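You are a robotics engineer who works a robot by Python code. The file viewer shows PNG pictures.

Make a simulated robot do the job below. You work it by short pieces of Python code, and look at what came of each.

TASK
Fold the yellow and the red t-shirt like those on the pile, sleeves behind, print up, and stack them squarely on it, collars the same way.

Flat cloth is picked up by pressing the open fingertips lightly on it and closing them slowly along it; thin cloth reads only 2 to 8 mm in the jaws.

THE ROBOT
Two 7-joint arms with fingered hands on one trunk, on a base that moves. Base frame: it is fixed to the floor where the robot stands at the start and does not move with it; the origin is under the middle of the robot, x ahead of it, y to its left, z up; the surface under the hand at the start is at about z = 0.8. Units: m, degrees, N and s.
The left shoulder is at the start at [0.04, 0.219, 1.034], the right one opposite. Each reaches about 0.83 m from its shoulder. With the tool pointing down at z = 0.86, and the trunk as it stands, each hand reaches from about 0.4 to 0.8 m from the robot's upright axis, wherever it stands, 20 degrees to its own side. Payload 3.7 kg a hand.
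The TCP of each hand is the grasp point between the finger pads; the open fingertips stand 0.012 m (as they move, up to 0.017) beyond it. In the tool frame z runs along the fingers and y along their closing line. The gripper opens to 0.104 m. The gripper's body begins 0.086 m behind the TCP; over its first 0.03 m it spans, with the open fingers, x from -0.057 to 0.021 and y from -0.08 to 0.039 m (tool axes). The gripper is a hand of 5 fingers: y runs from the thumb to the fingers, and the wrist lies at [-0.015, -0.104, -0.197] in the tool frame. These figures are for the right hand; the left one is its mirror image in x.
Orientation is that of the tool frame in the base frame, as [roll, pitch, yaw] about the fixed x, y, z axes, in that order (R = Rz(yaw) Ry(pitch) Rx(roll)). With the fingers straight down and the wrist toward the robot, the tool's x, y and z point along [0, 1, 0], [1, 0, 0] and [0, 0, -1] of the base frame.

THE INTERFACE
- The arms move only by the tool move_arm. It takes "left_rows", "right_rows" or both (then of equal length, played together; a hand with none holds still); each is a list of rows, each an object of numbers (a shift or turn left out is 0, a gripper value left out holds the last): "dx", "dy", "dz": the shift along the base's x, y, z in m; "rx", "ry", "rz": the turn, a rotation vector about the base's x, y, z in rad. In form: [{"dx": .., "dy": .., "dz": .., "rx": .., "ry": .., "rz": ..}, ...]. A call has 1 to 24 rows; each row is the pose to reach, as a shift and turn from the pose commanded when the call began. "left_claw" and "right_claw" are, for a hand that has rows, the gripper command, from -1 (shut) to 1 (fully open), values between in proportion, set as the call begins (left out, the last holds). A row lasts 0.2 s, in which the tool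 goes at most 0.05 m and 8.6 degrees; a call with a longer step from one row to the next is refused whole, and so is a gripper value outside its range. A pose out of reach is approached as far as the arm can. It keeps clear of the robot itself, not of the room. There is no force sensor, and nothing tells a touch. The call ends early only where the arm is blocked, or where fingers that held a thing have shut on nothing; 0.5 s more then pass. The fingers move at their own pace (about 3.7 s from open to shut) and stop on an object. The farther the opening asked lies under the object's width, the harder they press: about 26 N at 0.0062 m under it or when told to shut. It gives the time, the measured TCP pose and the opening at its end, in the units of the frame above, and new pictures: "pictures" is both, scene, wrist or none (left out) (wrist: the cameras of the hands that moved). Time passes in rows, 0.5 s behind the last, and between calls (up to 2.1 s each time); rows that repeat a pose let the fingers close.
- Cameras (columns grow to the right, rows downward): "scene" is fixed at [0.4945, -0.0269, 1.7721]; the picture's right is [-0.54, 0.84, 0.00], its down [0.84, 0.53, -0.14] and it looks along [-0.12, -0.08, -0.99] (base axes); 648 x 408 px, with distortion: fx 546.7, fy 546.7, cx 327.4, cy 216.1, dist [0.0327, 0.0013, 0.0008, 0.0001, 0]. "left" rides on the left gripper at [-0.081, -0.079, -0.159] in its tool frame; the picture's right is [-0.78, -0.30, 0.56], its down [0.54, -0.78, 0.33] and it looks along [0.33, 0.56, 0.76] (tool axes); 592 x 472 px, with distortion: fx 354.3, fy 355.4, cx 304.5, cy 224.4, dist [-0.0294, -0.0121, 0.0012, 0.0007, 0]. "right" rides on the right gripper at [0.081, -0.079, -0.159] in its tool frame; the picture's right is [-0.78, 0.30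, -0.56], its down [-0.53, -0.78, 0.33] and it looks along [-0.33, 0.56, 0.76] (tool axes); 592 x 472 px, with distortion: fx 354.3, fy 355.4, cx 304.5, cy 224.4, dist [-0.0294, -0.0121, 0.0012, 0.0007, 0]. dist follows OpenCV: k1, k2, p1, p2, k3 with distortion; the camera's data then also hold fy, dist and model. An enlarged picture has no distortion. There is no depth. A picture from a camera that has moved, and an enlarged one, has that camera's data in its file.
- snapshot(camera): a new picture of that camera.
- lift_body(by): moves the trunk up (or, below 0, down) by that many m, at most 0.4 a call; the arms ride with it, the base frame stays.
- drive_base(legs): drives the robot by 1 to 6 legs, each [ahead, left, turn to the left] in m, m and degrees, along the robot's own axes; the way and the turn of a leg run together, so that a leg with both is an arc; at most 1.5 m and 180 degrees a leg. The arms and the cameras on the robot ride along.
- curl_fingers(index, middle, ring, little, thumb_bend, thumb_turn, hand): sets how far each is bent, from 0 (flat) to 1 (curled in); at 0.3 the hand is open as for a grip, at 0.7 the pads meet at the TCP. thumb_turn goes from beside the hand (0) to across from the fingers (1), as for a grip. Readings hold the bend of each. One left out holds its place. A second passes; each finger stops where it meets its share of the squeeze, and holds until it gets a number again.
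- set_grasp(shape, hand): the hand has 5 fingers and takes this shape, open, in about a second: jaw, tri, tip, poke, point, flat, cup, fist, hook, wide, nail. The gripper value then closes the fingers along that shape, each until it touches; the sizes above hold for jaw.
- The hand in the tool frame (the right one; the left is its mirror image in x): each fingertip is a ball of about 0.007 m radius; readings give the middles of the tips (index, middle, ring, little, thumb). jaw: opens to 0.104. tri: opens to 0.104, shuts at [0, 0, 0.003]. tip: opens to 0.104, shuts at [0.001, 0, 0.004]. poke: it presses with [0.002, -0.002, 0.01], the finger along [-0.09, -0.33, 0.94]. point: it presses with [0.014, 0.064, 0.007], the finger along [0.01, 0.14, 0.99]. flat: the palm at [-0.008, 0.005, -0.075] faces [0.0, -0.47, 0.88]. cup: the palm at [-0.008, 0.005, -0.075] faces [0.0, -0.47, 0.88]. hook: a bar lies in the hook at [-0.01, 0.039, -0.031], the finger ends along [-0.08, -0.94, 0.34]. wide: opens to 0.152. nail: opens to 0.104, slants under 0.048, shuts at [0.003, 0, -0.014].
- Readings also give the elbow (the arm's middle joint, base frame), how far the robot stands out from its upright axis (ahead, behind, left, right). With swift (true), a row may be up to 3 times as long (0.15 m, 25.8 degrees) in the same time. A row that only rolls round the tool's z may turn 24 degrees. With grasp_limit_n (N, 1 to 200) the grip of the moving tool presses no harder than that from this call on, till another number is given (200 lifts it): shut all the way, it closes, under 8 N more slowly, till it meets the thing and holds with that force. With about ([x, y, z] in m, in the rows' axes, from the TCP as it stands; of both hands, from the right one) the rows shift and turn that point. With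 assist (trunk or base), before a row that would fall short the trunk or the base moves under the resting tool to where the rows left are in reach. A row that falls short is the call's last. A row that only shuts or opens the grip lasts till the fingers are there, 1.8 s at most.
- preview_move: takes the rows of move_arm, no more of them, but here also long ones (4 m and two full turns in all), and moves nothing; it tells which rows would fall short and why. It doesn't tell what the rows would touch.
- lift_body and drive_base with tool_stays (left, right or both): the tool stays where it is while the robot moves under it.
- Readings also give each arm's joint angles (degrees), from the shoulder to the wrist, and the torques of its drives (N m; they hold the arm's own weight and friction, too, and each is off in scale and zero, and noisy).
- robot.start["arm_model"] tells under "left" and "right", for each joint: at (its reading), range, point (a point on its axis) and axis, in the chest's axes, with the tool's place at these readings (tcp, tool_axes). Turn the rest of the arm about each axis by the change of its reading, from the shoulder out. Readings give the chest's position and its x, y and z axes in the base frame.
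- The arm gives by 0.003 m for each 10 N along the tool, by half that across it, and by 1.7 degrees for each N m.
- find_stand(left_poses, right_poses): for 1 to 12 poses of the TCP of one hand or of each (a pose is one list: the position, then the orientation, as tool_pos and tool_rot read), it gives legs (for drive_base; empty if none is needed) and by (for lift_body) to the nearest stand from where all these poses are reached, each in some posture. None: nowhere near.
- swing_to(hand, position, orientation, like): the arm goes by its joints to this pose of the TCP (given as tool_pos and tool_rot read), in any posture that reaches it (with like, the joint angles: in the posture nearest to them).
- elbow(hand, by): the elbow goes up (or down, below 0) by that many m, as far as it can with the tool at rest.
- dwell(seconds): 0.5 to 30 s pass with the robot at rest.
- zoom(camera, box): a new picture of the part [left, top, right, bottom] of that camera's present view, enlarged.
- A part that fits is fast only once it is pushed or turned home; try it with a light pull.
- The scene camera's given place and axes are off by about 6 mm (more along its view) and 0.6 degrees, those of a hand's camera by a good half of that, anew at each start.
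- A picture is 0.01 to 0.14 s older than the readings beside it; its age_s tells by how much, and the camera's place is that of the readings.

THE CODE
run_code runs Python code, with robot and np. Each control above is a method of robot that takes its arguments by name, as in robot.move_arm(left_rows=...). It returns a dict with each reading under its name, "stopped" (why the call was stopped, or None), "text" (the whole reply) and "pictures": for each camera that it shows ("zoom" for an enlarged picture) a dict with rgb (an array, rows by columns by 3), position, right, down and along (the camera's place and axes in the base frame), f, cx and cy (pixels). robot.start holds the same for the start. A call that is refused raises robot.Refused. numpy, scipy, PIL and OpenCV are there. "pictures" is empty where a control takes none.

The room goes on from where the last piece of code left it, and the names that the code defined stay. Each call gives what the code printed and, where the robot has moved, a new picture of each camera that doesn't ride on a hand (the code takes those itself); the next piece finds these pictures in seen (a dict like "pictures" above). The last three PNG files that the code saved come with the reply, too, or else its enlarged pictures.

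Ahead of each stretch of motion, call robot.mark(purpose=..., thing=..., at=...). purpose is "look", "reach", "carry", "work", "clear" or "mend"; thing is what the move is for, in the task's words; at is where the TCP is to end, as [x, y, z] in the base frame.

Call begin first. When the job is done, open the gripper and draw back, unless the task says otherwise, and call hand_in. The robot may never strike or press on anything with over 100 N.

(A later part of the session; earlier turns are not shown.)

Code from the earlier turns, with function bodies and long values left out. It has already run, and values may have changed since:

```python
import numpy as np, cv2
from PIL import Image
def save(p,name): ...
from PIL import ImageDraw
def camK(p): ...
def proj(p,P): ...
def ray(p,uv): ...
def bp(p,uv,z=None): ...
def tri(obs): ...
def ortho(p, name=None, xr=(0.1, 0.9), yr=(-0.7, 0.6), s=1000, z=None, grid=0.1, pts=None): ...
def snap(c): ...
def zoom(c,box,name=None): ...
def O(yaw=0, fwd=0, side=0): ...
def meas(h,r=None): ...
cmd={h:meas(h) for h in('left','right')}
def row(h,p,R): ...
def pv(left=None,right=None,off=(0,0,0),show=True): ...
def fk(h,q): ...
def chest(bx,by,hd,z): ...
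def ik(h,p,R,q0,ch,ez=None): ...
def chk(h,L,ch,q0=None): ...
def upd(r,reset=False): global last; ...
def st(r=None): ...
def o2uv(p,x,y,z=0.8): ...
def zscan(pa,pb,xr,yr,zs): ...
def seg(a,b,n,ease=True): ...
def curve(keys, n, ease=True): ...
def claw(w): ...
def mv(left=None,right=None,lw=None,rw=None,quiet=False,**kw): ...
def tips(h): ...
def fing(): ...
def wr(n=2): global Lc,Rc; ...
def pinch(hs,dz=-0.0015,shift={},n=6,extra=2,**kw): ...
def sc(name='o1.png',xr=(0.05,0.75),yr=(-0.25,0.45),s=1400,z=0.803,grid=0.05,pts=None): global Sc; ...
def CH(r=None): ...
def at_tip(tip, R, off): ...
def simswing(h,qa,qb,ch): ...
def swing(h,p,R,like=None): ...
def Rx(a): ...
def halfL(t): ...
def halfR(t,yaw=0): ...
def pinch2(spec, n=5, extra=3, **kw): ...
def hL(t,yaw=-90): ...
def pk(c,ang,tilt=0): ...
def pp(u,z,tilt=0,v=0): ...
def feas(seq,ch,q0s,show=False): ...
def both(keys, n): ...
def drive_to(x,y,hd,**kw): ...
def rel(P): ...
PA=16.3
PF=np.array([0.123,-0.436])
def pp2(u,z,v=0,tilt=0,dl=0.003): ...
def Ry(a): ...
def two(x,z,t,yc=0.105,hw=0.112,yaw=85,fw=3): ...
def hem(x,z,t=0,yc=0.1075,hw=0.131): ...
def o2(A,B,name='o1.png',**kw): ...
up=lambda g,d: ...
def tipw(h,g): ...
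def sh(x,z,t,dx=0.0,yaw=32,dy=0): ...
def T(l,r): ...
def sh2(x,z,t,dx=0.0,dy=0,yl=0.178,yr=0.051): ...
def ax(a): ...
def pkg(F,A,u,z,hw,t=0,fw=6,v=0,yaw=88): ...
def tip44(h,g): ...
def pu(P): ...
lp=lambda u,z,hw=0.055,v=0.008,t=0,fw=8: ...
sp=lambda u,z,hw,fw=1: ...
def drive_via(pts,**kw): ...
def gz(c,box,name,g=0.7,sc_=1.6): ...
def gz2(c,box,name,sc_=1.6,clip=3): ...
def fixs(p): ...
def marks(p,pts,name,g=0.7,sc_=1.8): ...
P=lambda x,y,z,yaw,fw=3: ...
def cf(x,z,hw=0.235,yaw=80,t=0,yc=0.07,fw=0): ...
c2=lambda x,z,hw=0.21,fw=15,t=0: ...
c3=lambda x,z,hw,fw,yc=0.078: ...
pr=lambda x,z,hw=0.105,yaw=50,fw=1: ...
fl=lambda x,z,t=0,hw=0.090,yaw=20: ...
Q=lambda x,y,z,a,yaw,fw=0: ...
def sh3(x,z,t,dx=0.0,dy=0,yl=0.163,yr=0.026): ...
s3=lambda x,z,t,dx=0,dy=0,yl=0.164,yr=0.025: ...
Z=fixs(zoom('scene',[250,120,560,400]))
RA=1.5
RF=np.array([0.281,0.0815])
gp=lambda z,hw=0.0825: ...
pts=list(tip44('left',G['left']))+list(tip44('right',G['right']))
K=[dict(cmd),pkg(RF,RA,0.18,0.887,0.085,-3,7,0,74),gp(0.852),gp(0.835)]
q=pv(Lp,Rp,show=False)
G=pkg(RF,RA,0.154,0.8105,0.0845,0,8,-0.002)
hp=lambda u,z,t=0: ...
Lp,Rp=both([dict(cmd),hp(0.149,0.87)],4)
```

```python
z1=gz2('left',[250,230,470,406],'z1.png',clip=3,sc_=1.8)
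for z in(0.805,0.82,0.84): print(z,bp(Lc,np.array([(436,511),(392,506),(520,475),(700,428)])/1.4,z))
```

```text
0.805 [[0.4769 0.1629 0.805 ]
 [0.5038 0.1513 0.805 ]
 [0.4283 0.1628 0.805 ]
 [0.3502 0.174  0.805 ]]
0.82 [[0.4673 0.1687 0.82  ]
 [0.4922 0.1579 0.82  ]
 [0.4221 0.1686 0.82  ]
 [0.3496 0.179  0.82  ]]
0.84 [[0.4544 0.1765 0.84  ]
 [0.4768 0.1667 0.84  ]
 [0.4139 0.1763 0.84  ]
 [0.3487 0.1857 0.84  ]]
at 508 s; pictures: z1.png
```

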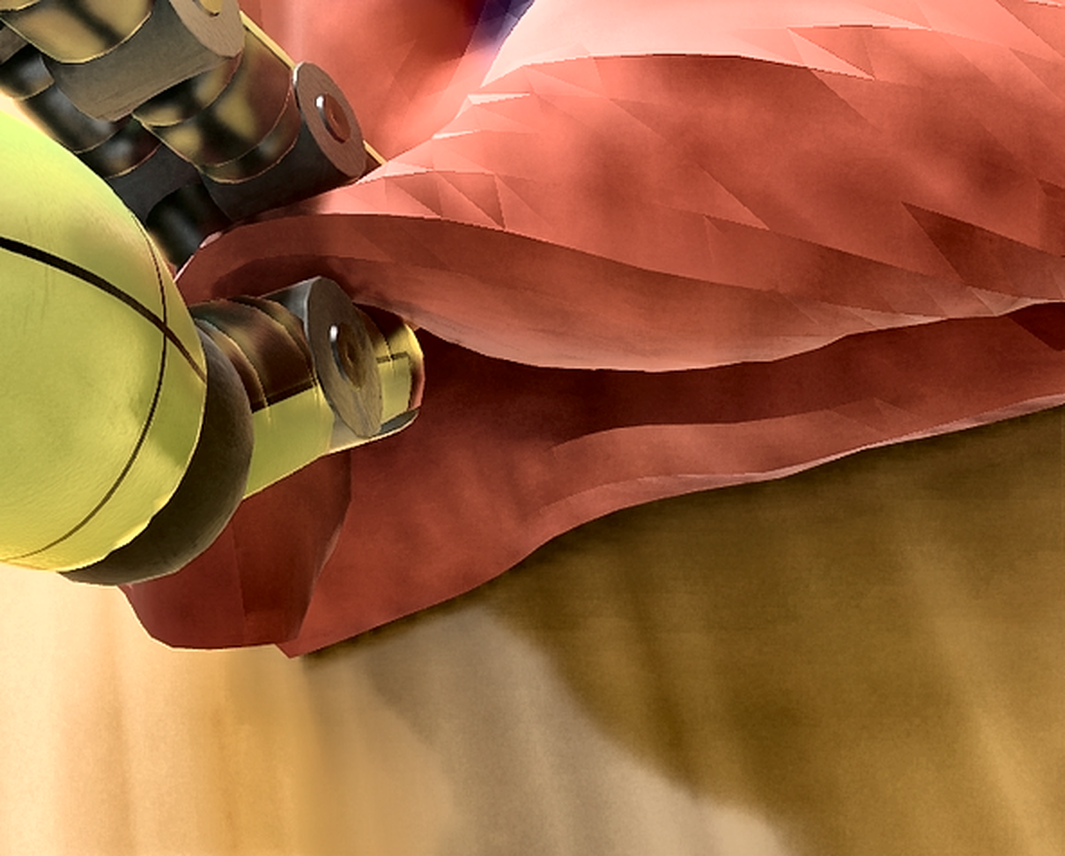

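```python
robot.mark(purpose='mend',thing='red t-shirt',at=[0.431,0.16,0.811])
D_=hp(0.154,0.815)
Lp,Rp=both([dict(cmd),{'left':up(D_['left'],0.008),'right':D_['right']}],4);mv(Lp,Rp,quiet=True)
RL=D_['left'][1];TH58=np.array([0,-0.0365,0.003])
g=(at_tip([0.430,0.197,0.8042],RL,TH58),RL);print(g[0])
p0=cmd['left'][0]
Lp=[cmd['left']]*2+curve([cmd['left'],(p0+[0,0.008,0.006],RL),(g[0]+[0,0.001,0.03],RL)],7,False)
mv(Lp,None,0.058,None);print(tips('left'));wr()
```

```text
[0.4321811  0.16133937 0.81225062]
t 512.6 stopped None base [-0.0298, 0.0868, -0.2] chest [-0.0254, 0.0861, 1.1036]
  left [0.4309, 0.1626, 0.8425] [171.8, 0.1, 3.6] w 0.0572 cmd [0.4322 0.1623 0.8423] q [62.5, 42.6, -66.5, 97.9, 99.5, -60.8, -42.4] elb [0.234, 0.506, 0.9978]
  right [0.436, 0.017, 0.8165] [171.8, 0.2, 179.3] w 0.0005 cmd [0.4367 0.0171 0.815 ] q [64.4, 40.8, -72.9, 93.5, 103.2, -57.5, -49.2] elb [0.243, -0.3259, 1.0]
[[0.427  0.126  0.843 ]
 [0.4442 0.1263 0.8443]
 [0.4614 0.1273 0.8475]
 [0.4765 0.1284 0.8601]
 [0.429  0.1999 0.8339]]
at 513 s; pictures: scene, w.png
```

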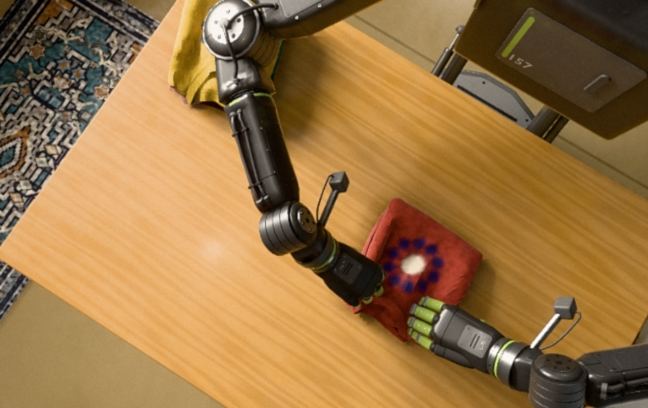

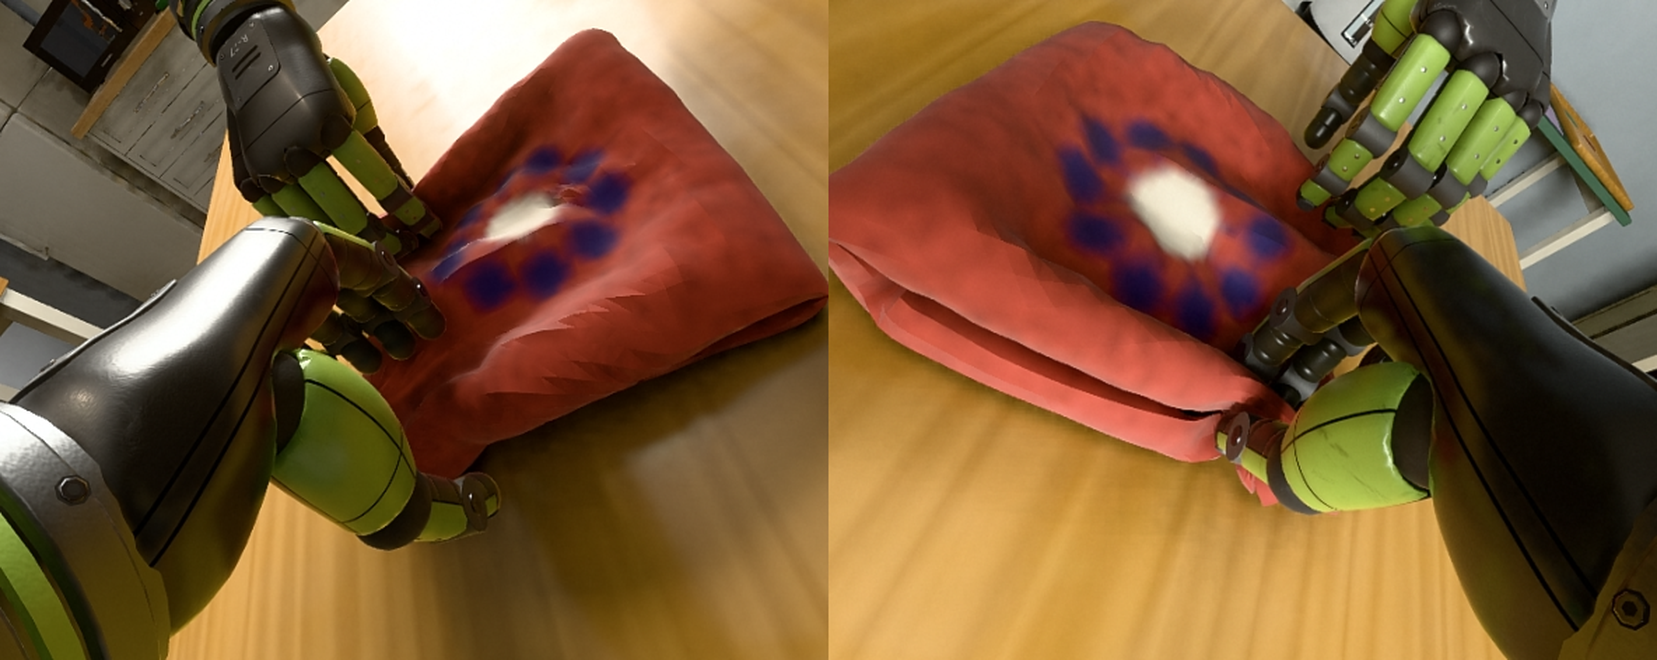

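```python
g=(np.array([0.4325,0.159,0.8112]),RL)
mv(seg(cmd['left'],g,2),None,quiet=True);print(tips('left'));print(bp(Lc,np.array([(500,440),(600,400)])/1.4,0.808))
p=g[0];y=RL.apply([0,1,0]);y[2]=0;y/=np.linalg.norm(y)
mv([(p+y*0.027*min(1,(i+1)/9)+[0,0,-0.001-0.003*min(1,(i+1)/6)],RL) for i in range(13)],None,0,None,quiet=True);print(tips('left'),cmd['left'][0])
robot.mark(purpose='carry',thing='red t-shirt',at=[0.43,0.132,0.87])
hp=lambda u,z,t=0: pkg(RF,RA,u,z,0.0578,t,8,-0.0107)
Lp,Rp=both([dict(cmd),hp(0.149,0.87)],4);mv(Lp,Rp);wr()
```

```text
[[0.4279 0.1221 0.8127]
 [0.4451 0.1224 0.814 ]
 [0.4623 0.1234 0.8172]
 [0.4774 0.1245 0.8298]
 [0.4299 0.196  0.8036]]
[[0.4231 0.1716 0.808 ]
 [0.3788 0.1741 0.808 ]]
[[0.429  0.1262 0.8087]
 [0.4442 0.1267 0.809 ]
 [0.4635 0.1318 0.8127]
 [0.4772 0.133  0.8236]
 [0.4333 0.1433 0.8064]] [0.43414831 0.13205036 0.8072    ]
t 520.8 stopped None base [-0.0298, 0.0868, -0.2] chest [-0.0248, 0.0857, 1.1036]
  left [0.4275, 0.1326, 0.8701] [171.8, 0.1, 3.6] w 0.0 cmd [0.4287 0.1325 0.87  ] q [66.0, 39.2, -66.8, 99.6, 97.5, -61.7, -35.5] elb [0.2509, 0.4911, 1.0069]
  right [0.4312, 0.0166, 0.87] [171.8, 0.2, 179.2] w 0.0005 cmd [0.4317 0.0169 0.87  ] q [70.0, 42.4, -71.8, 97.6, 105.1, -60.7, -43.5] elb [0.2471, -0.3329, 1.026]
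at 521 s; pictures: scene, w.png
```

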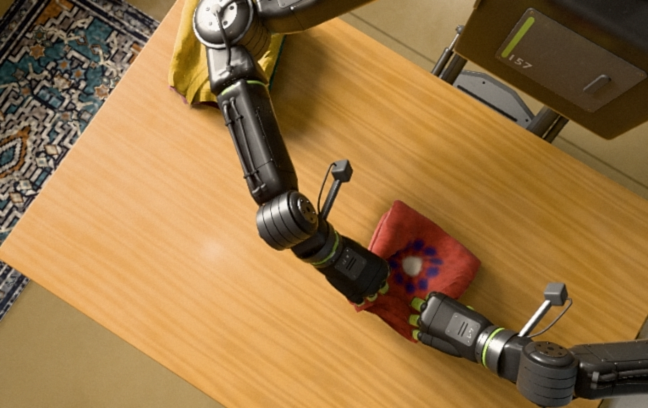

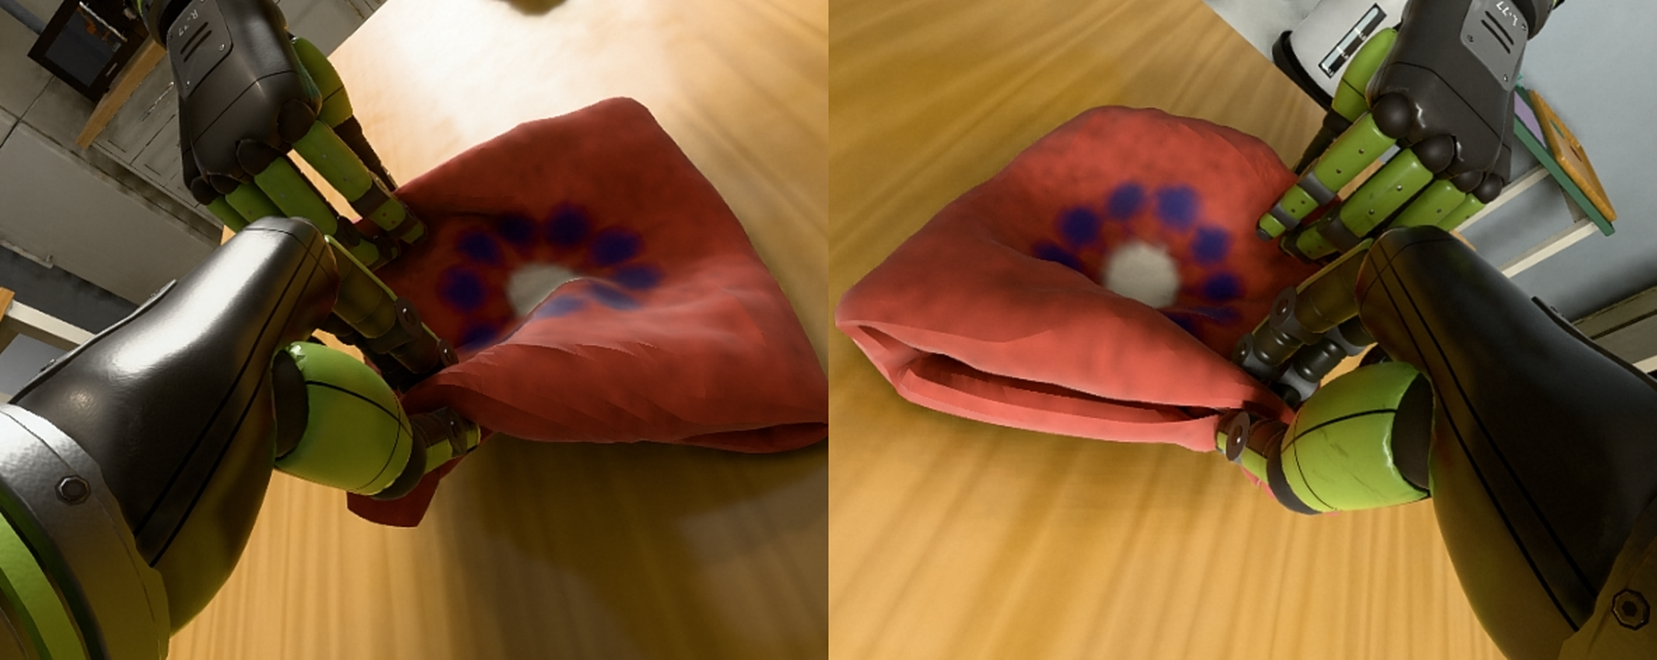

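```python
robot.mark(purpose='carry',thing='red t-shirt',at=[0.2,-0.28,1.05])
Lp,Rp=both([dict(cmd),hp(0.158,1.05)],8);q=pv(Lp,Rp,show=False);print(q['text'][:100])
if 'every row' in q['text']: mv(Lp,Rp,quiet=True);drive_to(-0.255,-0.445,13)
wr();print(pu(np.array([meas('left')[0],meas('right')[0]])))
```

```text
every row is in reach
left fingertips at the last pose, as now bent (base frame): [[0.43, 0.127, 1.0
t 526.9 stopped None base [-0.2488, -0.451, 13.8] chest [-0.2435, -0.4505, 1.1038]
  left [0.1945, -0.296, 1.0508] [171.8, 0.1, 17.4] w 0.0 cmd [ 0.1945 -0.296   1.0508] q [85.8, 34.5, -59.5, 93.1, 108.5, -77.7, -26.1] elb [-0.034, -0.0031, 1.0949]
  right [0.2247, -0.4077, 1.0501] [171.7, 0.1, -166.8] w 0.0008 cmd [ 0.2247 -0.4077  1.0501] q [88.9, 37.8, -64.2, 90.9, 115.1, -77.5, -33.9] elb [0.1418, -0.768, 1.1081]
[[ 0.1079  0.1143]
 [ 0.1056 -0.0014]]
at 527 s; pictures: scene, w.png
```

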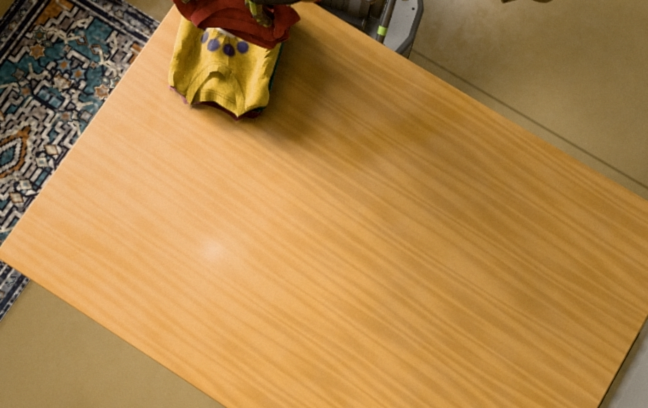

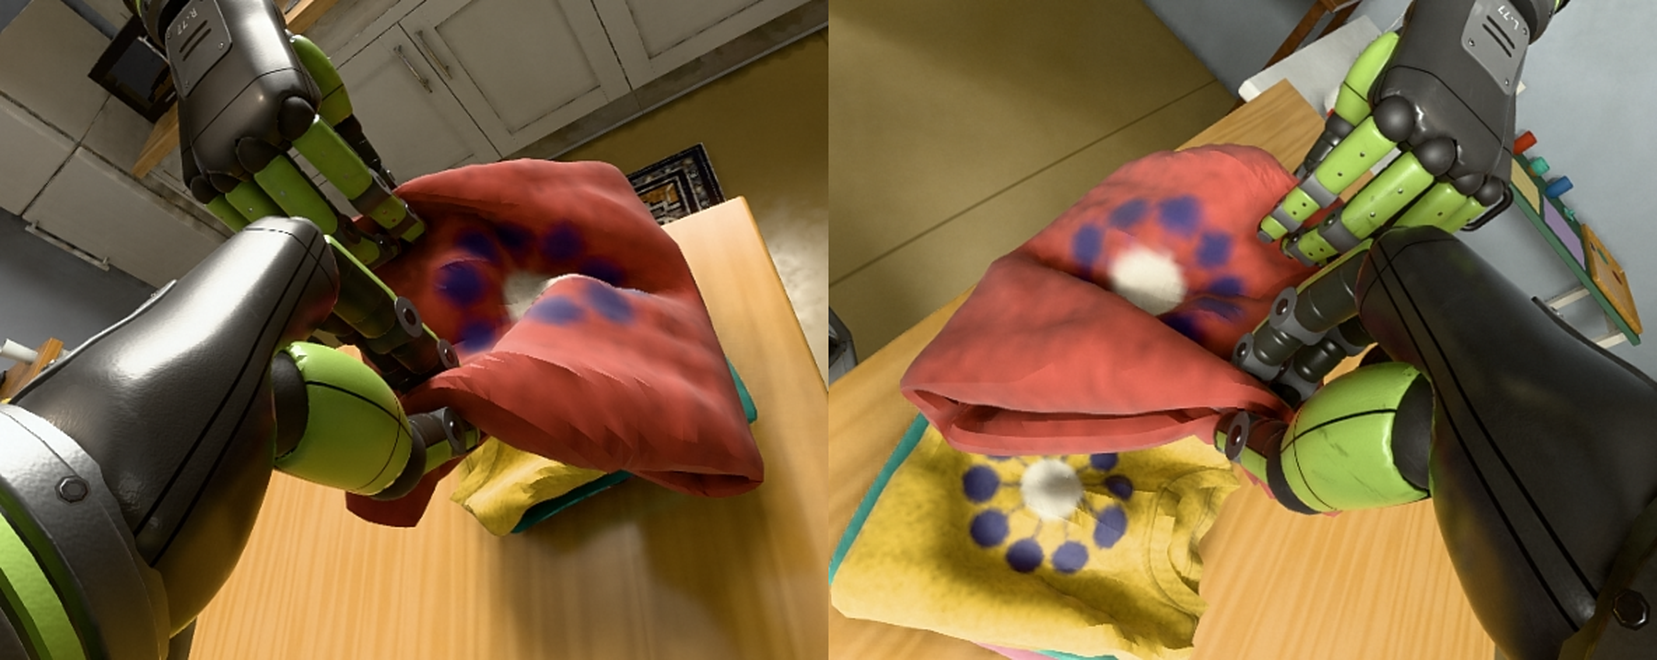

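```python
def onsph(p,uv,c,r):
    o,D=ray(p,uv);d=D[0]/np.linalg.norm(D[0]);b=d@(o-c);t=-b+np.sqrt(b*b-((o-c)@(o-c)-r*r));return o+t*d
for r_ in(0.14,0.15):
    A_=onsph(Lc,np.array((763,480))/1.4,meas('left')[0],r_);B_=onsph(Rc,(np.array((901,385))-[829,0])/1.4,meas('right')[0],r_)
    print(r_,pu(A_),round(A_[2],3),pu(B_),round(B_[2],3))
print('teal',pu(bp(Lc,np.array([(756,418),(520,532)])/1.4,0.82)),'yellow',pu(bp(Rc,(np.array([(835,605),(880,500),(1195,620),(1052,488)])-[829,0])/1.4,0.85)),pu(bp(Rc,(np.array([(833,570),(900,435)])-[829,0])/1.4,0.825)))
```

```text
0.14 [[0.0224 0.16  ]] 0.95 [[-0.0064 -0.0166]] 0.967
0.15 [[0.0222 0.1569]] 0.935 [[-0.008  -0.0115]] 0.953
teal [[0.0031 0.0962]
 [0.1898 0.1011]] yellow [[ 0.0131 -0.0899]
 [ 0.0057 -0.038 ]
 [ 0.2175 -0.0441]
 [ 0.0905  0.0024]] [[ 0.0028 -0.0744]
 [-0.0057  0.0043]]
at 527 s; pictures: none, as the robot has not moved
```

```python
robot.mark(purpose='carry',thing='red t-shirt',at=[0.26,-0.335,0.88])
lr=lambda u,z,v,hw=0.0578: lp(u,z,hw,v)
K=[dict(cmd),lr(0.10,1.015,0.003),lr(0.10,0.98,-0.007),lr(0.131,0.945,-0.003),lr(0.152,0.91,0.001),lr(0.16,0.884,0.002)]
Lp,Rp=both(K,13);q=pv(Lp,Rp,show=False);print(q['text'][:100])
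if 'every row' in q['text']: mv(Lp,Rp)
wr();Z=zoom('scene',[140,0,340,126],'z.png')
```

```text
every row is in reach
left fingertips at the last pose, as now bent (base frame): [[0.254, -0.341, 0
t 530.5 stopped None base [-0.2488, -0.4511, 13.8] chest [-0.2428, -0.4506, 1.1046]
  left [0.2595, -0.3337, 0.8835] [172.0, 0.1, 18.2] w 0.0 cmd [ 0.2598 -0.3337  0.884 ] q [71.0, 25.0, -66.9, 80.7, 97.1, -64.5, -38.9] elb [-0.0129, -0.0482, 1.016]
  right [0.2925, -0.4444, 0.8846] [172.1, 0.1, -165.6] w 0.0008 cmd [ 0.2922 -0.4447  0.884 ] q [71.7, 38.4, -66.3, 77.6, 110.7, -73.0, -58.8] elb [0.13, -0.773, 1.031]
at 532 s; pictures: scene, w.png, z.png
```

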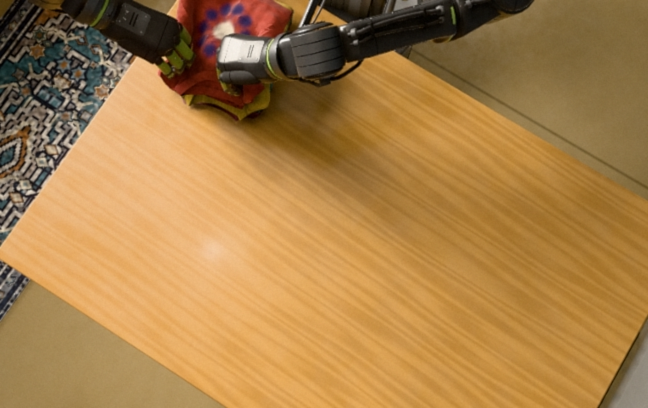

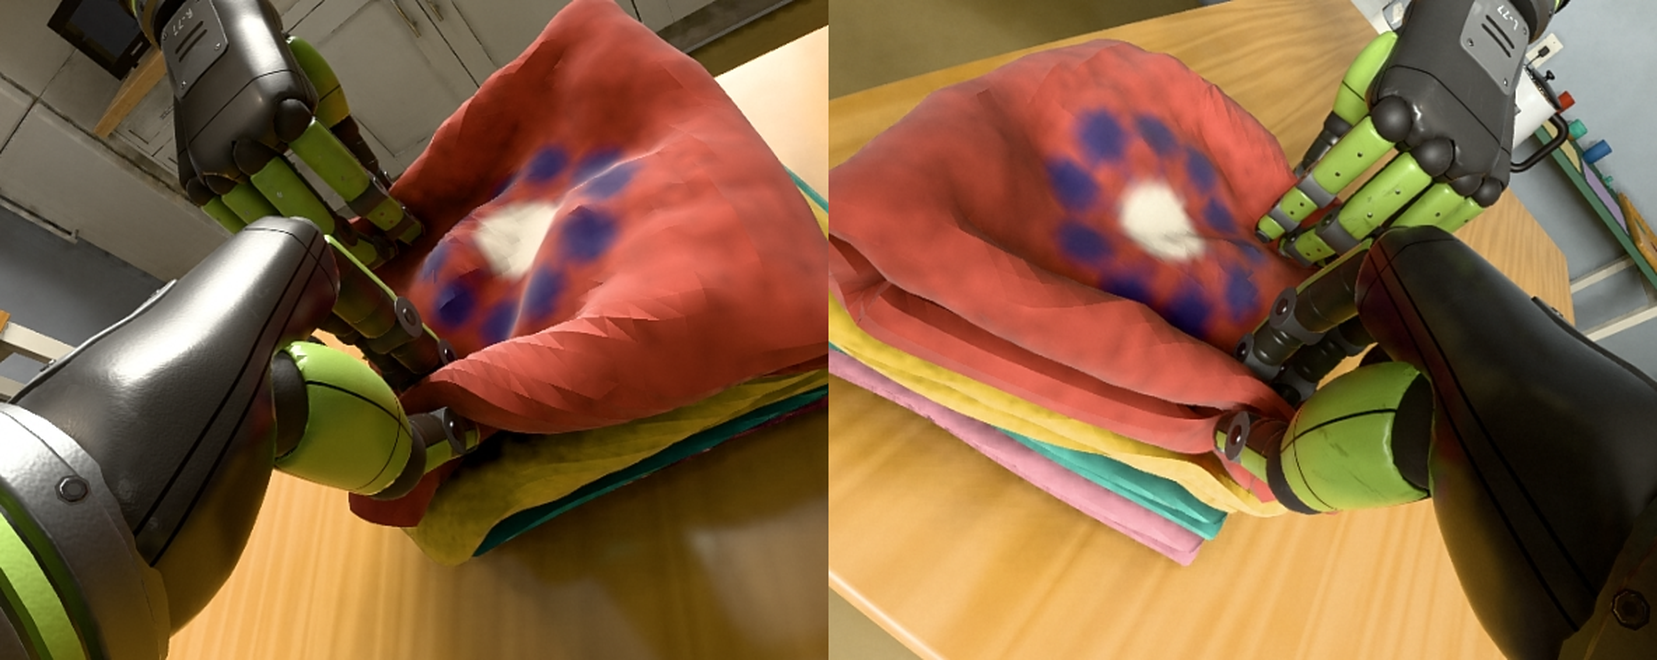

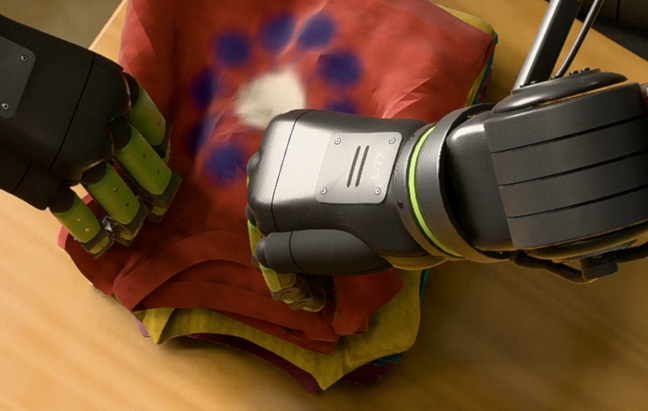

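```python
Zs=fixs(Z)
f=tri([(Lc,np.array((515,235))/1.4),(Rc,(np.array((1160,220))-[829,0])/1.4),(Zs,(272,98))]);print('flower',f,pu(f[0]))
for z in(0.865,0.875,0.885): print(z,'red L fold corner',pu(bp(Zs,[(492,33),(440,10)],z)),'red R edge',pu(bp(Zs,[(122,5),(58,240)],z)),'collar',pu(bp(Zs,[(128,310),(335,350)],z)))
print('yellow',pu(bp(Zs,[(495,33),(465,12),(160,342),(322,390),(415,345)],0.845)))
def pile_ortho(p,name,z,s=3000):
    u=0.26-(np.arange(int(0.30*s))+.5)/s;v=0.14-(np.arange(int(0.27*s))+.5)/s;V,U=np.meshgrid(v,u);a,b=ax(PA)
    XY=np.array(PF)+U.reshape(-1,1)*a+V.reshape(-1,1)*b;uv=proj(p,np.c_[XY,np.full(len(XY),z)]).astype(np.float32)
    im=cv2.remap(np.ascontiguousarray(p['rgb']),uv[:,0].reshape(U.shape),uv[:,1].reshape(U.shape),cv2.INTER_CUBIC);I=Image.fromarray(im);D=ImageDraw.Draw(I)
    D.rectangle([(0.14-0.096)*s,(0.26-0.215)*s,(0.14+0.077)*s,(0.26-0.002)*s],outline=(0,255,255));
    if name: I.save(name)
    return np.array(I)
Image.fromarray(np.hstack([pile_ortho(Zs,None,0.875,2000),pile_ortho(Lc,None,0.875,2000),pile_ortho(Rc,None,0.875,2000)])).save('o1.png')
```

```text
flower (array([ 0.2169, -0.404 ,  0.8848]), [0.0059, 0.0009, 0.0056]) [[0.0991 0.0044]]
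0.865 red L fold corner [[0.0161 0.0981]
 [0.0112 0.0671]] red R edge [[ 0.0566 -0.1004]
 [ 0.1939 -0.091 ]] collar [[ 0.2205 -0.0427]
 [ 0.211   0.0697]]
0.875 red L fold corner [[0.0211 0.1003]
 [0.0163 0.0695]] red R edge [[ 0.0612 -0.096 ]
 [ 0.1969 -0.0866]] collar [[ 0.2233 -0.039 ]
 [ 0.214   0.0722]]
0.885 red L fold corner [[0.0262 0.1025]
 [0.0214 0.0721]] red R edge [[ 0.0658 -0.0917]
 [ 0.2    -0.0824]] collar [[ 0.2261 -0.0352]
 [ 0.2169  0.0746]]
yellow [[ 0.0055  0.0953]
 [-0.0018  0.0757]
 [ 0.2272 -0.0278]
 [ 0.2285  0.0647]
 [ 0.1904  0.1055]]
at 532 s; pictures: o1.png
```

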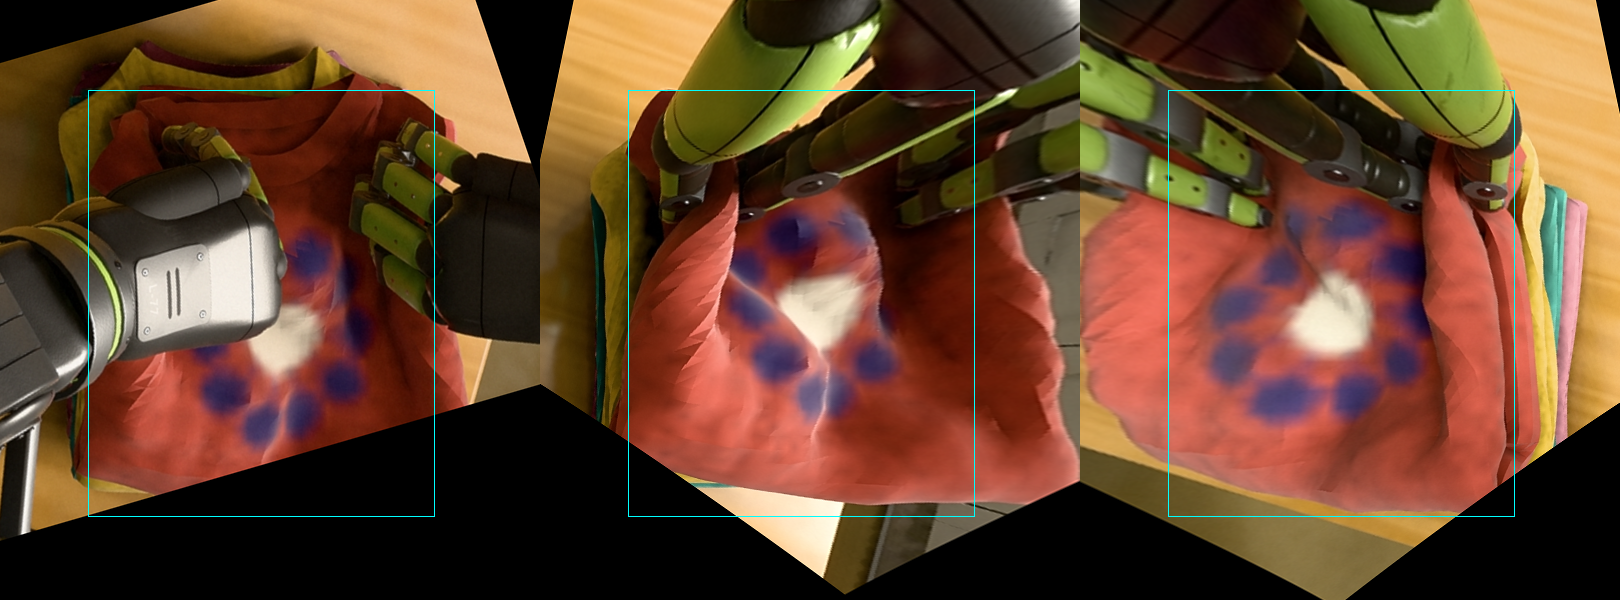

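```python
robot.mark(purpose='clear',thing='red t-shirt',at=[0.26,-0.26,1.0])
Lp,Rp=both([dict(cmd),lr(0.156,0.874,0.004)],2);mv(Lp,Rp,quiet=True)
a_=lr(0.156,0.874,0.004);b_=lr(0.156,0.876,0.006,0.083)
L1=seg(a_['left'],b_['left'],8,False);R1=seg(a_['right'],b_['right'],8,False)
L2,R2=both([b_,lr(0.156,0.892,0.008,0.102),lr(0.162,0.95,0.01,0.125),lr(0.19,1.01,0.01,0.13)],7)
q=pv(L1+L2,R1+R2,show=False);print(q['text'][:100])
if 'every row' in q['text']: mv(L1+L2,R1+R2,0.05,0.044)
wr();Z=zoom('scene',[140,0,340,126],'z.png')
```

```text
every row is in reach
left fingertips at the last pose, as now bent (base frame): [[0.261, -0.255, 1
t 537.1 stopped None base [-0.2488, -0.4511, 13.8] chest [-0.2428, -0.4504, 1.1035]
  left [0.2663, -0.2485, 1.0101] [172.0, 0.3, 18.2] w 0.0486 cmd [ 0.2661 -0.2483  1.01  ] q [84.0, 30.0, -61.2, 72.8, 108.0, -80.0, -42.8] elb [-0.018, -0.022, 1.084]
  right [0.3386, -0.497, 1.0113] [172.1, 0.0, -165.7] w 0.0443 cmd [ 0.339  -0.4978  1.01  ] q [86.8, 36.7, -63.3, 61.0, 116.5, -90.7, -61.7] elb [0.144, -0.762, 1.0979]
at 537 s; pictures: scene, w.png, z.png
```

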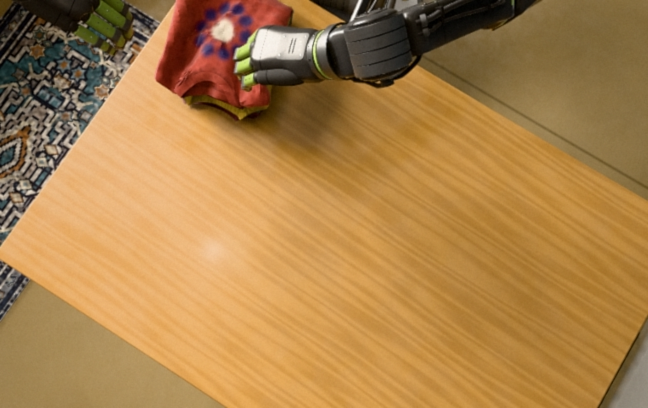

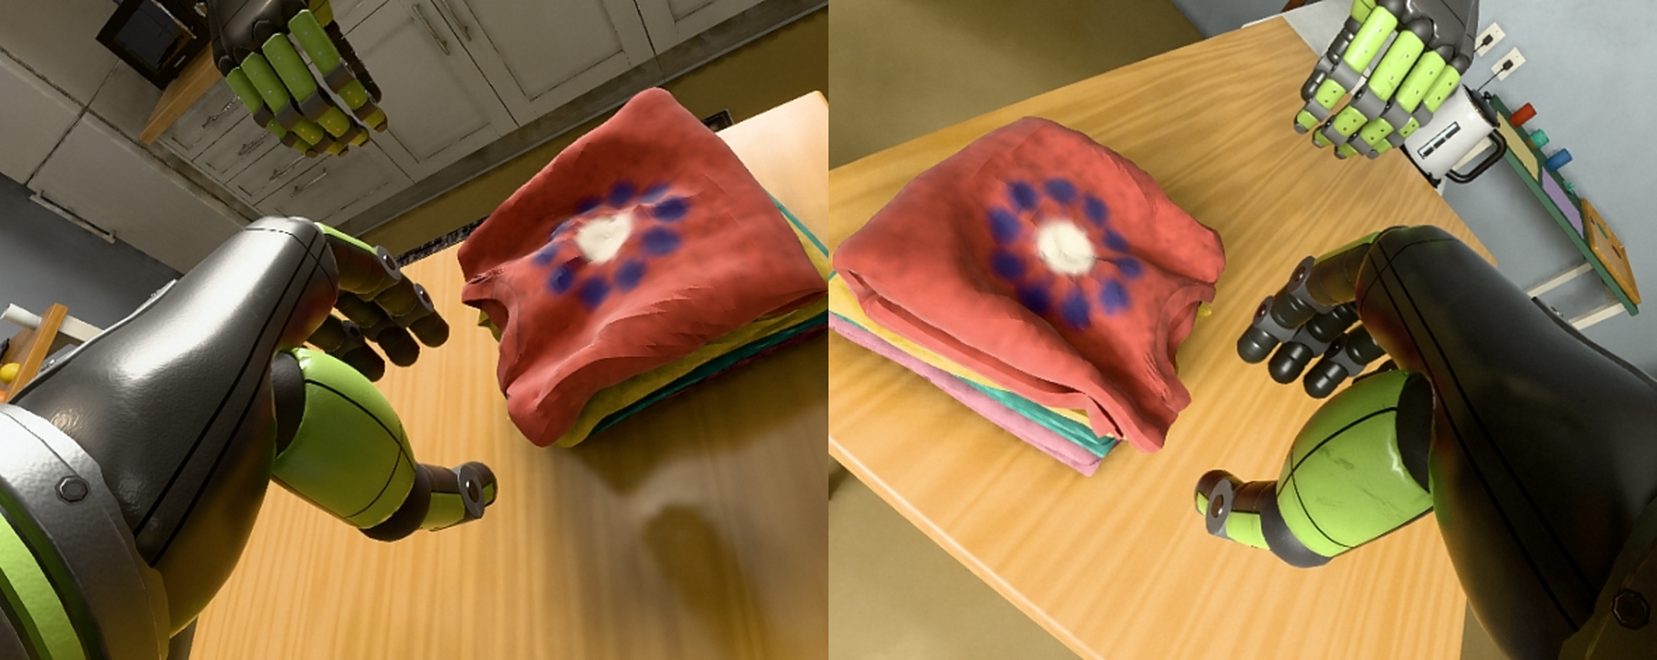

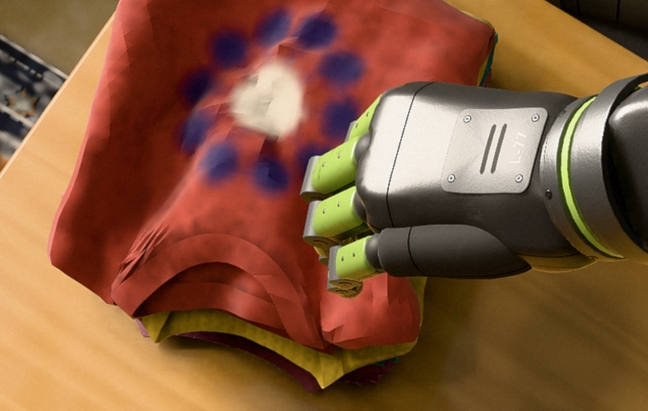

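```python
st()
Zs=fixs(zoom('scene',[140,0,340,126]))
from PIL import Image
Image.fromarray(Zs['rgb']).save('z.png')
s=robot.snapshot(camera='scene')['pictures']['scene']
Image.fromarray(s['rgb']).resize((1296,816)).save('s.png')
wr()
```

```text
t 537.1 stopped None base [-0.2488, -0.4511, 13.8] chest [-0.2428, -0.4504, 1.1035]
  left [0.2663, -0.2485, 1.0101] [172.0, 0.3, 18.2] w 0.0486 cmd [ 0.2661 -0.2483  1.01  ] q [84.0, 30.0, -61.2, 72.8, 108.0, -80.0, -42.8] elb [-0.018, -0.022, 1.084]
  right [0.3386, -0.497, 1.0113] [172.1, 0.0, -165.7] w 0.0443 cmd [ 0.339  -0.4978  1.01  ] q [86.8, 36.7, -63.3, 61.0, 116.5, -90.7, -61.7] elb [0.144, -0.762, 1.0979]
at 537 s; pictures: z.png, s.png, w.png
```

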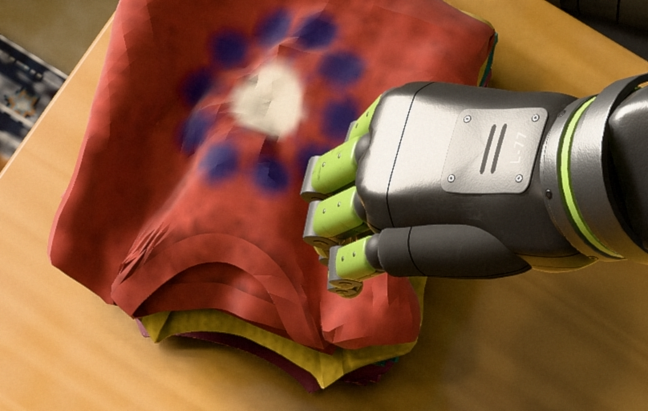

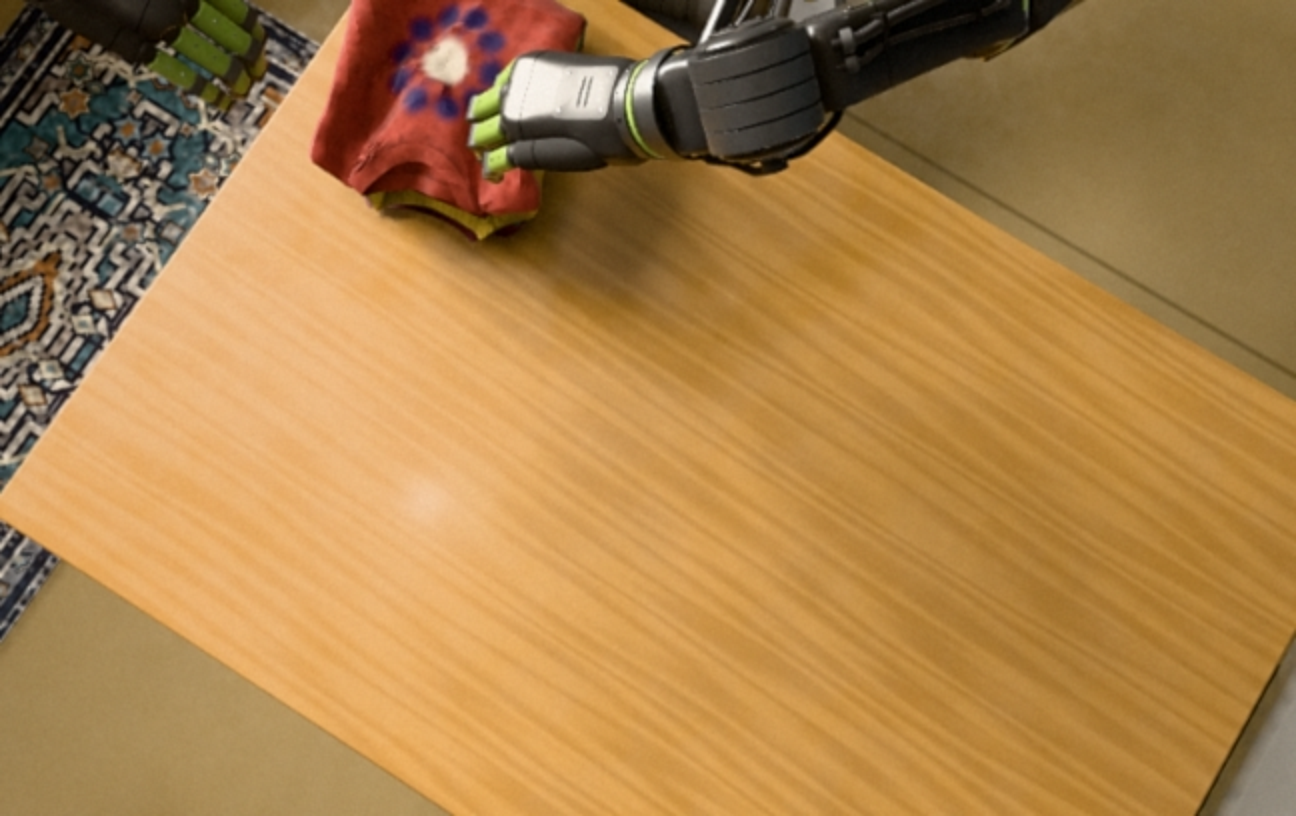

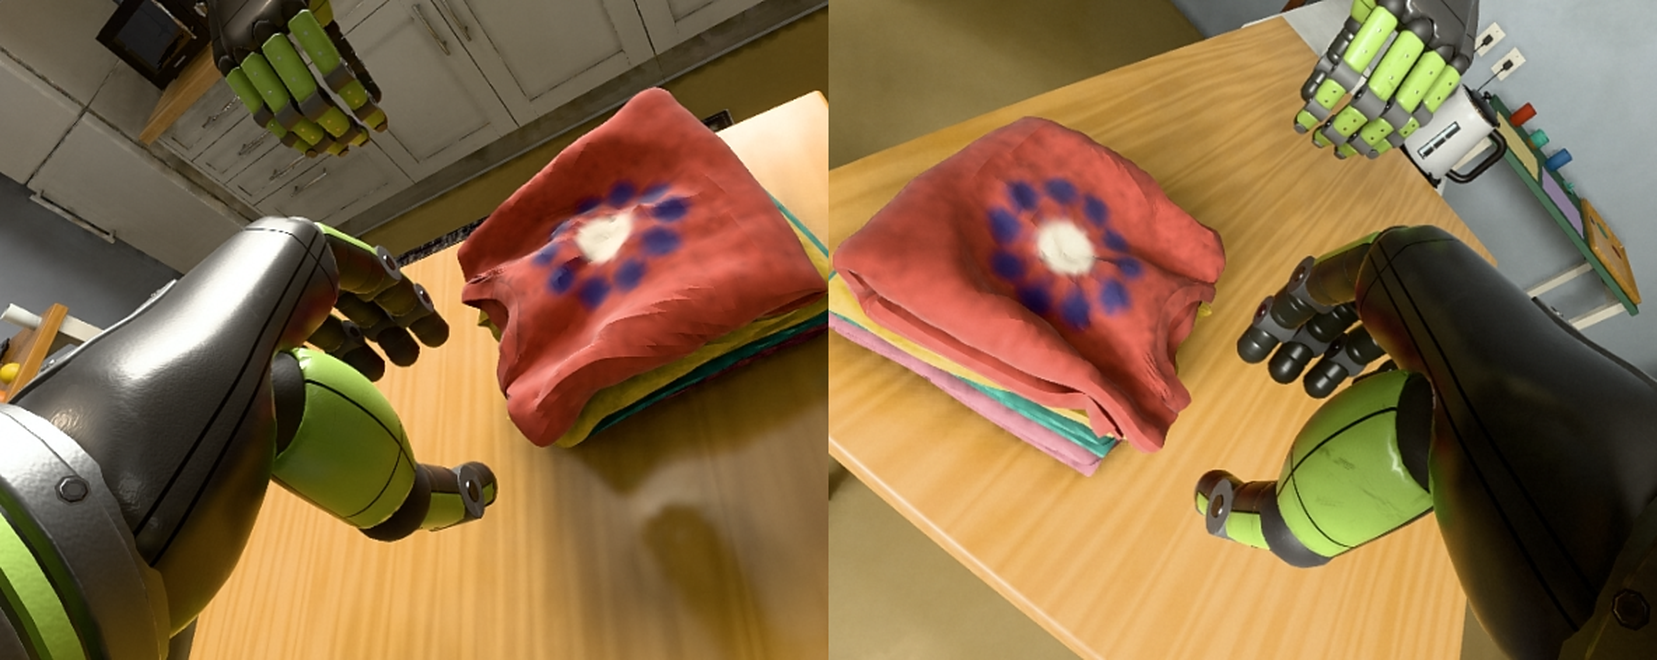

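```python
Zs=fixs(zoom('scene',[140,0,340,126]))
a=pile_ortho(Zs,None,0.875,2200);b=pile_ortho(Lc,None,0.875,2200);c=pile_ortho(Rc,None,0.875,2200)
Image.fromarray(np.hstack([a,b,c])).save('o.png')
zl=zoom('left',[310,40,592,340],'zl.png');zr=zoom('right',[0,60,320,360],'zr.png')
print(zl['rgb'].shape,zr['rgb'].shape)
```

```text
(476, 592, 3) (476, 592, 3)
at 537 s; pictures: o.png, zl.png, zr.png
```

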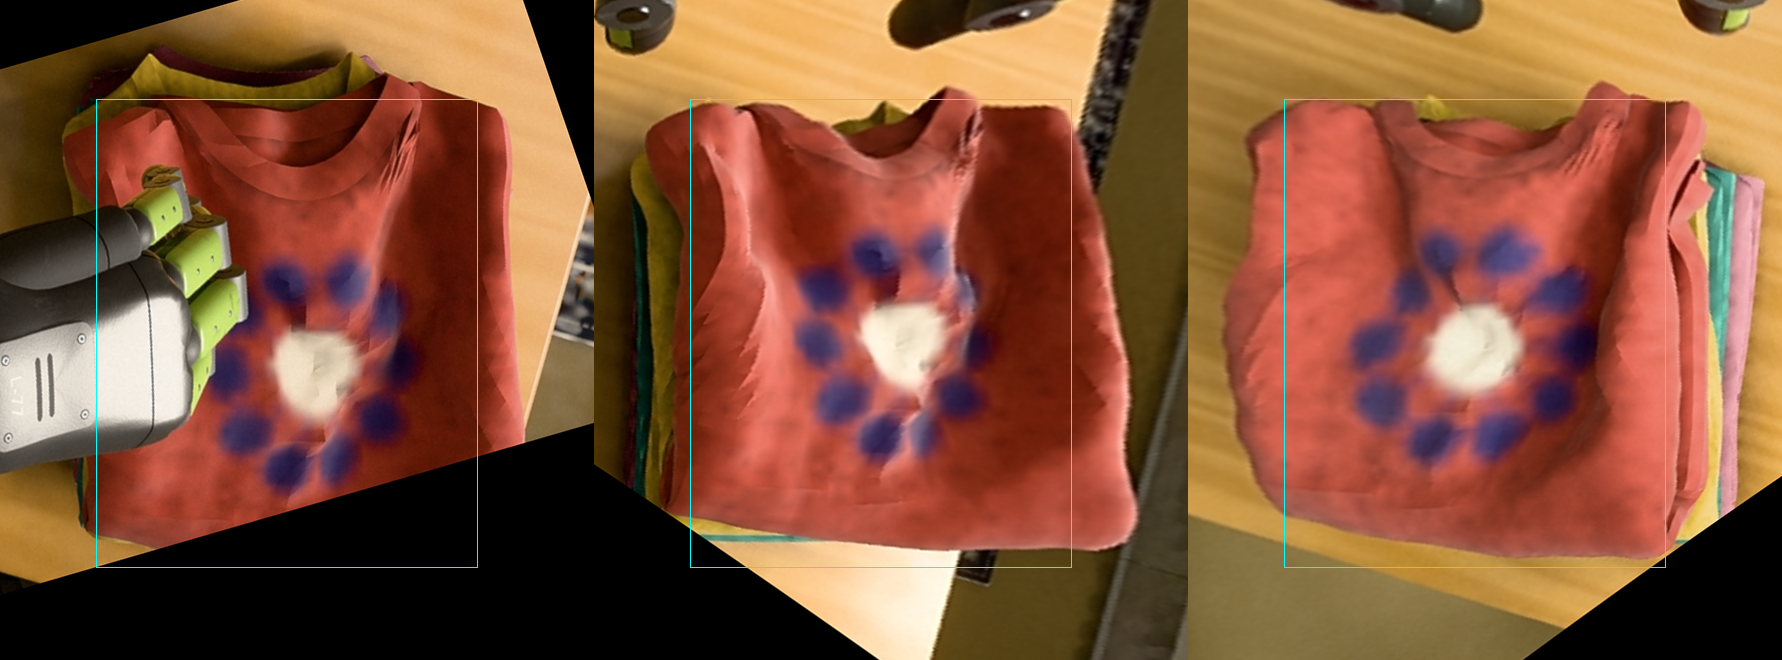

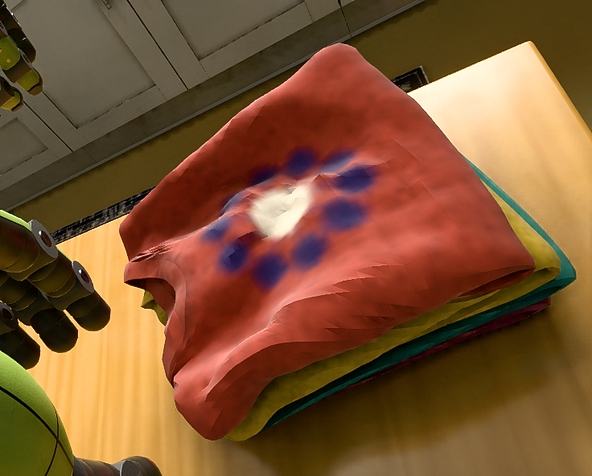

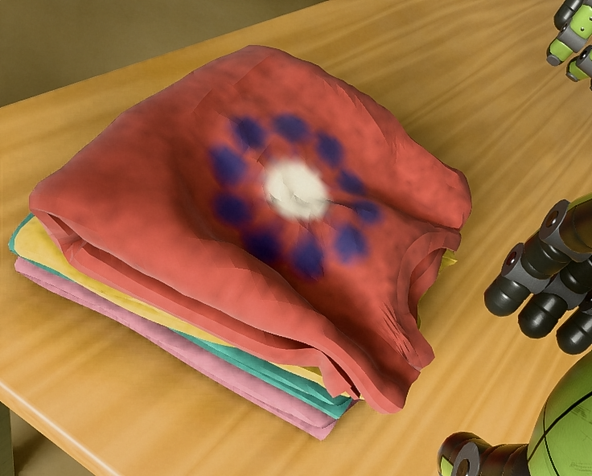

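```python
pts={'flower':((605,238),(1066,248)),'foldR':((655,92),(840,262)),'shR':((463,252),(1160,445)),'shL':((540,440),(1222,245)),'collarR':((465,296),(1188,400)),'collarL':((503,385),(1208,287)),'foldL':((825,280),(1030,120))}
for k,(l,r) in pts.items():
    X,e=T(l,r);print(k,X,pu(X),e)
# dense stereo by plane sweep
zs=np.arange(0.85,0.925,0.003);S=1500
A=[];B=[]
def prep(im):
    g=cv2.cvtColor(im,cv2.COLOR_RGB2LAB).astype(np.float32);return g
cost=[]
for z in zs:
    a=prep(pile_ortho(Lc,None,z,S));b=prep(pile_ortho(Rc,None,z,S))
    def hp(x):
        x=x[...,1]-0.5*x[...,2]+0.3*x[...,0];return cv2.GaussianBlur(x,(0,0),1.5)-cv2.GaussianBlur(x,(0,0),10)
    a=hp(a);b=hp(b);G=lambda x:cv2.GaussianBlur(x,(0,0),14)
    cost.append(G(a*b)/np.sqrt(G(a*a)*G(b*b)+1e-3))
cost=np.array(cost);H=zs[cost.argmax(0)];C=cost.max(0)
for u in np.arange(0.2,0.0,-0.025):
    print(round(u,3),' '.join('%.3f(%.1f)'%(H[int((0.26-u)*S),int((0.14-v)*S)],C[int((0.26-u)*S),int((0.14-v)*S)]) for v in np.arange(0.085,-0.08,-0.025)))
```

```text
flower [ 0.2201 -0.4019  0.88  ] [[0.1028 0.0055]] [0.0015, 0.0015]
foldR [ 0.1634 -0.5099  0.8871] [[ 0.018  -0.0823]] [0.002, 0.002]
shR [ 0.3499 -0.4546  0.8636] [[ 0.2126 -0.0815]] [0.0033, 0.0033]
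shL [ 0.289  -0.2749  0.8688] [[0.2045 0.108 ]] [0.0034, 0.0034]
collarR [ 0.3496 -0.4108  0.859 ] [[ 0.2246 -0.0394]] [0.0022, 0.0022]
collarL [ 0.3093 -0.3193  0.8663] [[0.2116 0.0597]] [0.0016, 0.0016]
foldL [ 0.1201 -0.3322  0.8706] [[0.0263 0.1004]] [0.0023, 0.0023]
0.2 0.871(0.4) 0.868(0.8) 0.877(0.2) 0.889(0.4) 0.862(0.5) 0.865(0.5) 0.868(0.4)
0.175 0.892(0.6) 0.868(0.6) 0.880(0.3) 0.880(0.2) 0.871(0.5) 0.865(0.6) 0.862(0.3)
0.15 0.892(0.7) 0.919(0.6) 0.880(0.5) 0.883(0.7) 0.874(0.3) 0.910(0.4) 0.886(0.3)
0.125 0.895(0.4) 0.874(0.3) 0.877(0.6) 0.883(0.3) 0.883(0.4) 0.871(0.4) 0.889(0.4)
0.1 0.898(0.5) 0.886(0.6) 0.886(0.6) 0.922(0.5) 0.877(0.5) 0.871(0.6) 0.898(0.4)
0.075 0.898(0.6) 0.889(0.7) 0.889(0.7) 0.886(0.6) 0.877(0.5) 0.895(0.5) 0.898(0.5)
0.05 0.889(0.3) 0.886(0.7) 0.886(0.9) 0.886(0.8) 0.883(0.5) 0.892(0.7) 0.898(0.5)
0.025 0.871(0.5) 0.880(0.5) 0.886(0.3) 0.916(0.3) 0.922(0.8) 0.895(0.4) 0.865(0.4)
at 537 s; pictures: none, as the robot has not moved
```

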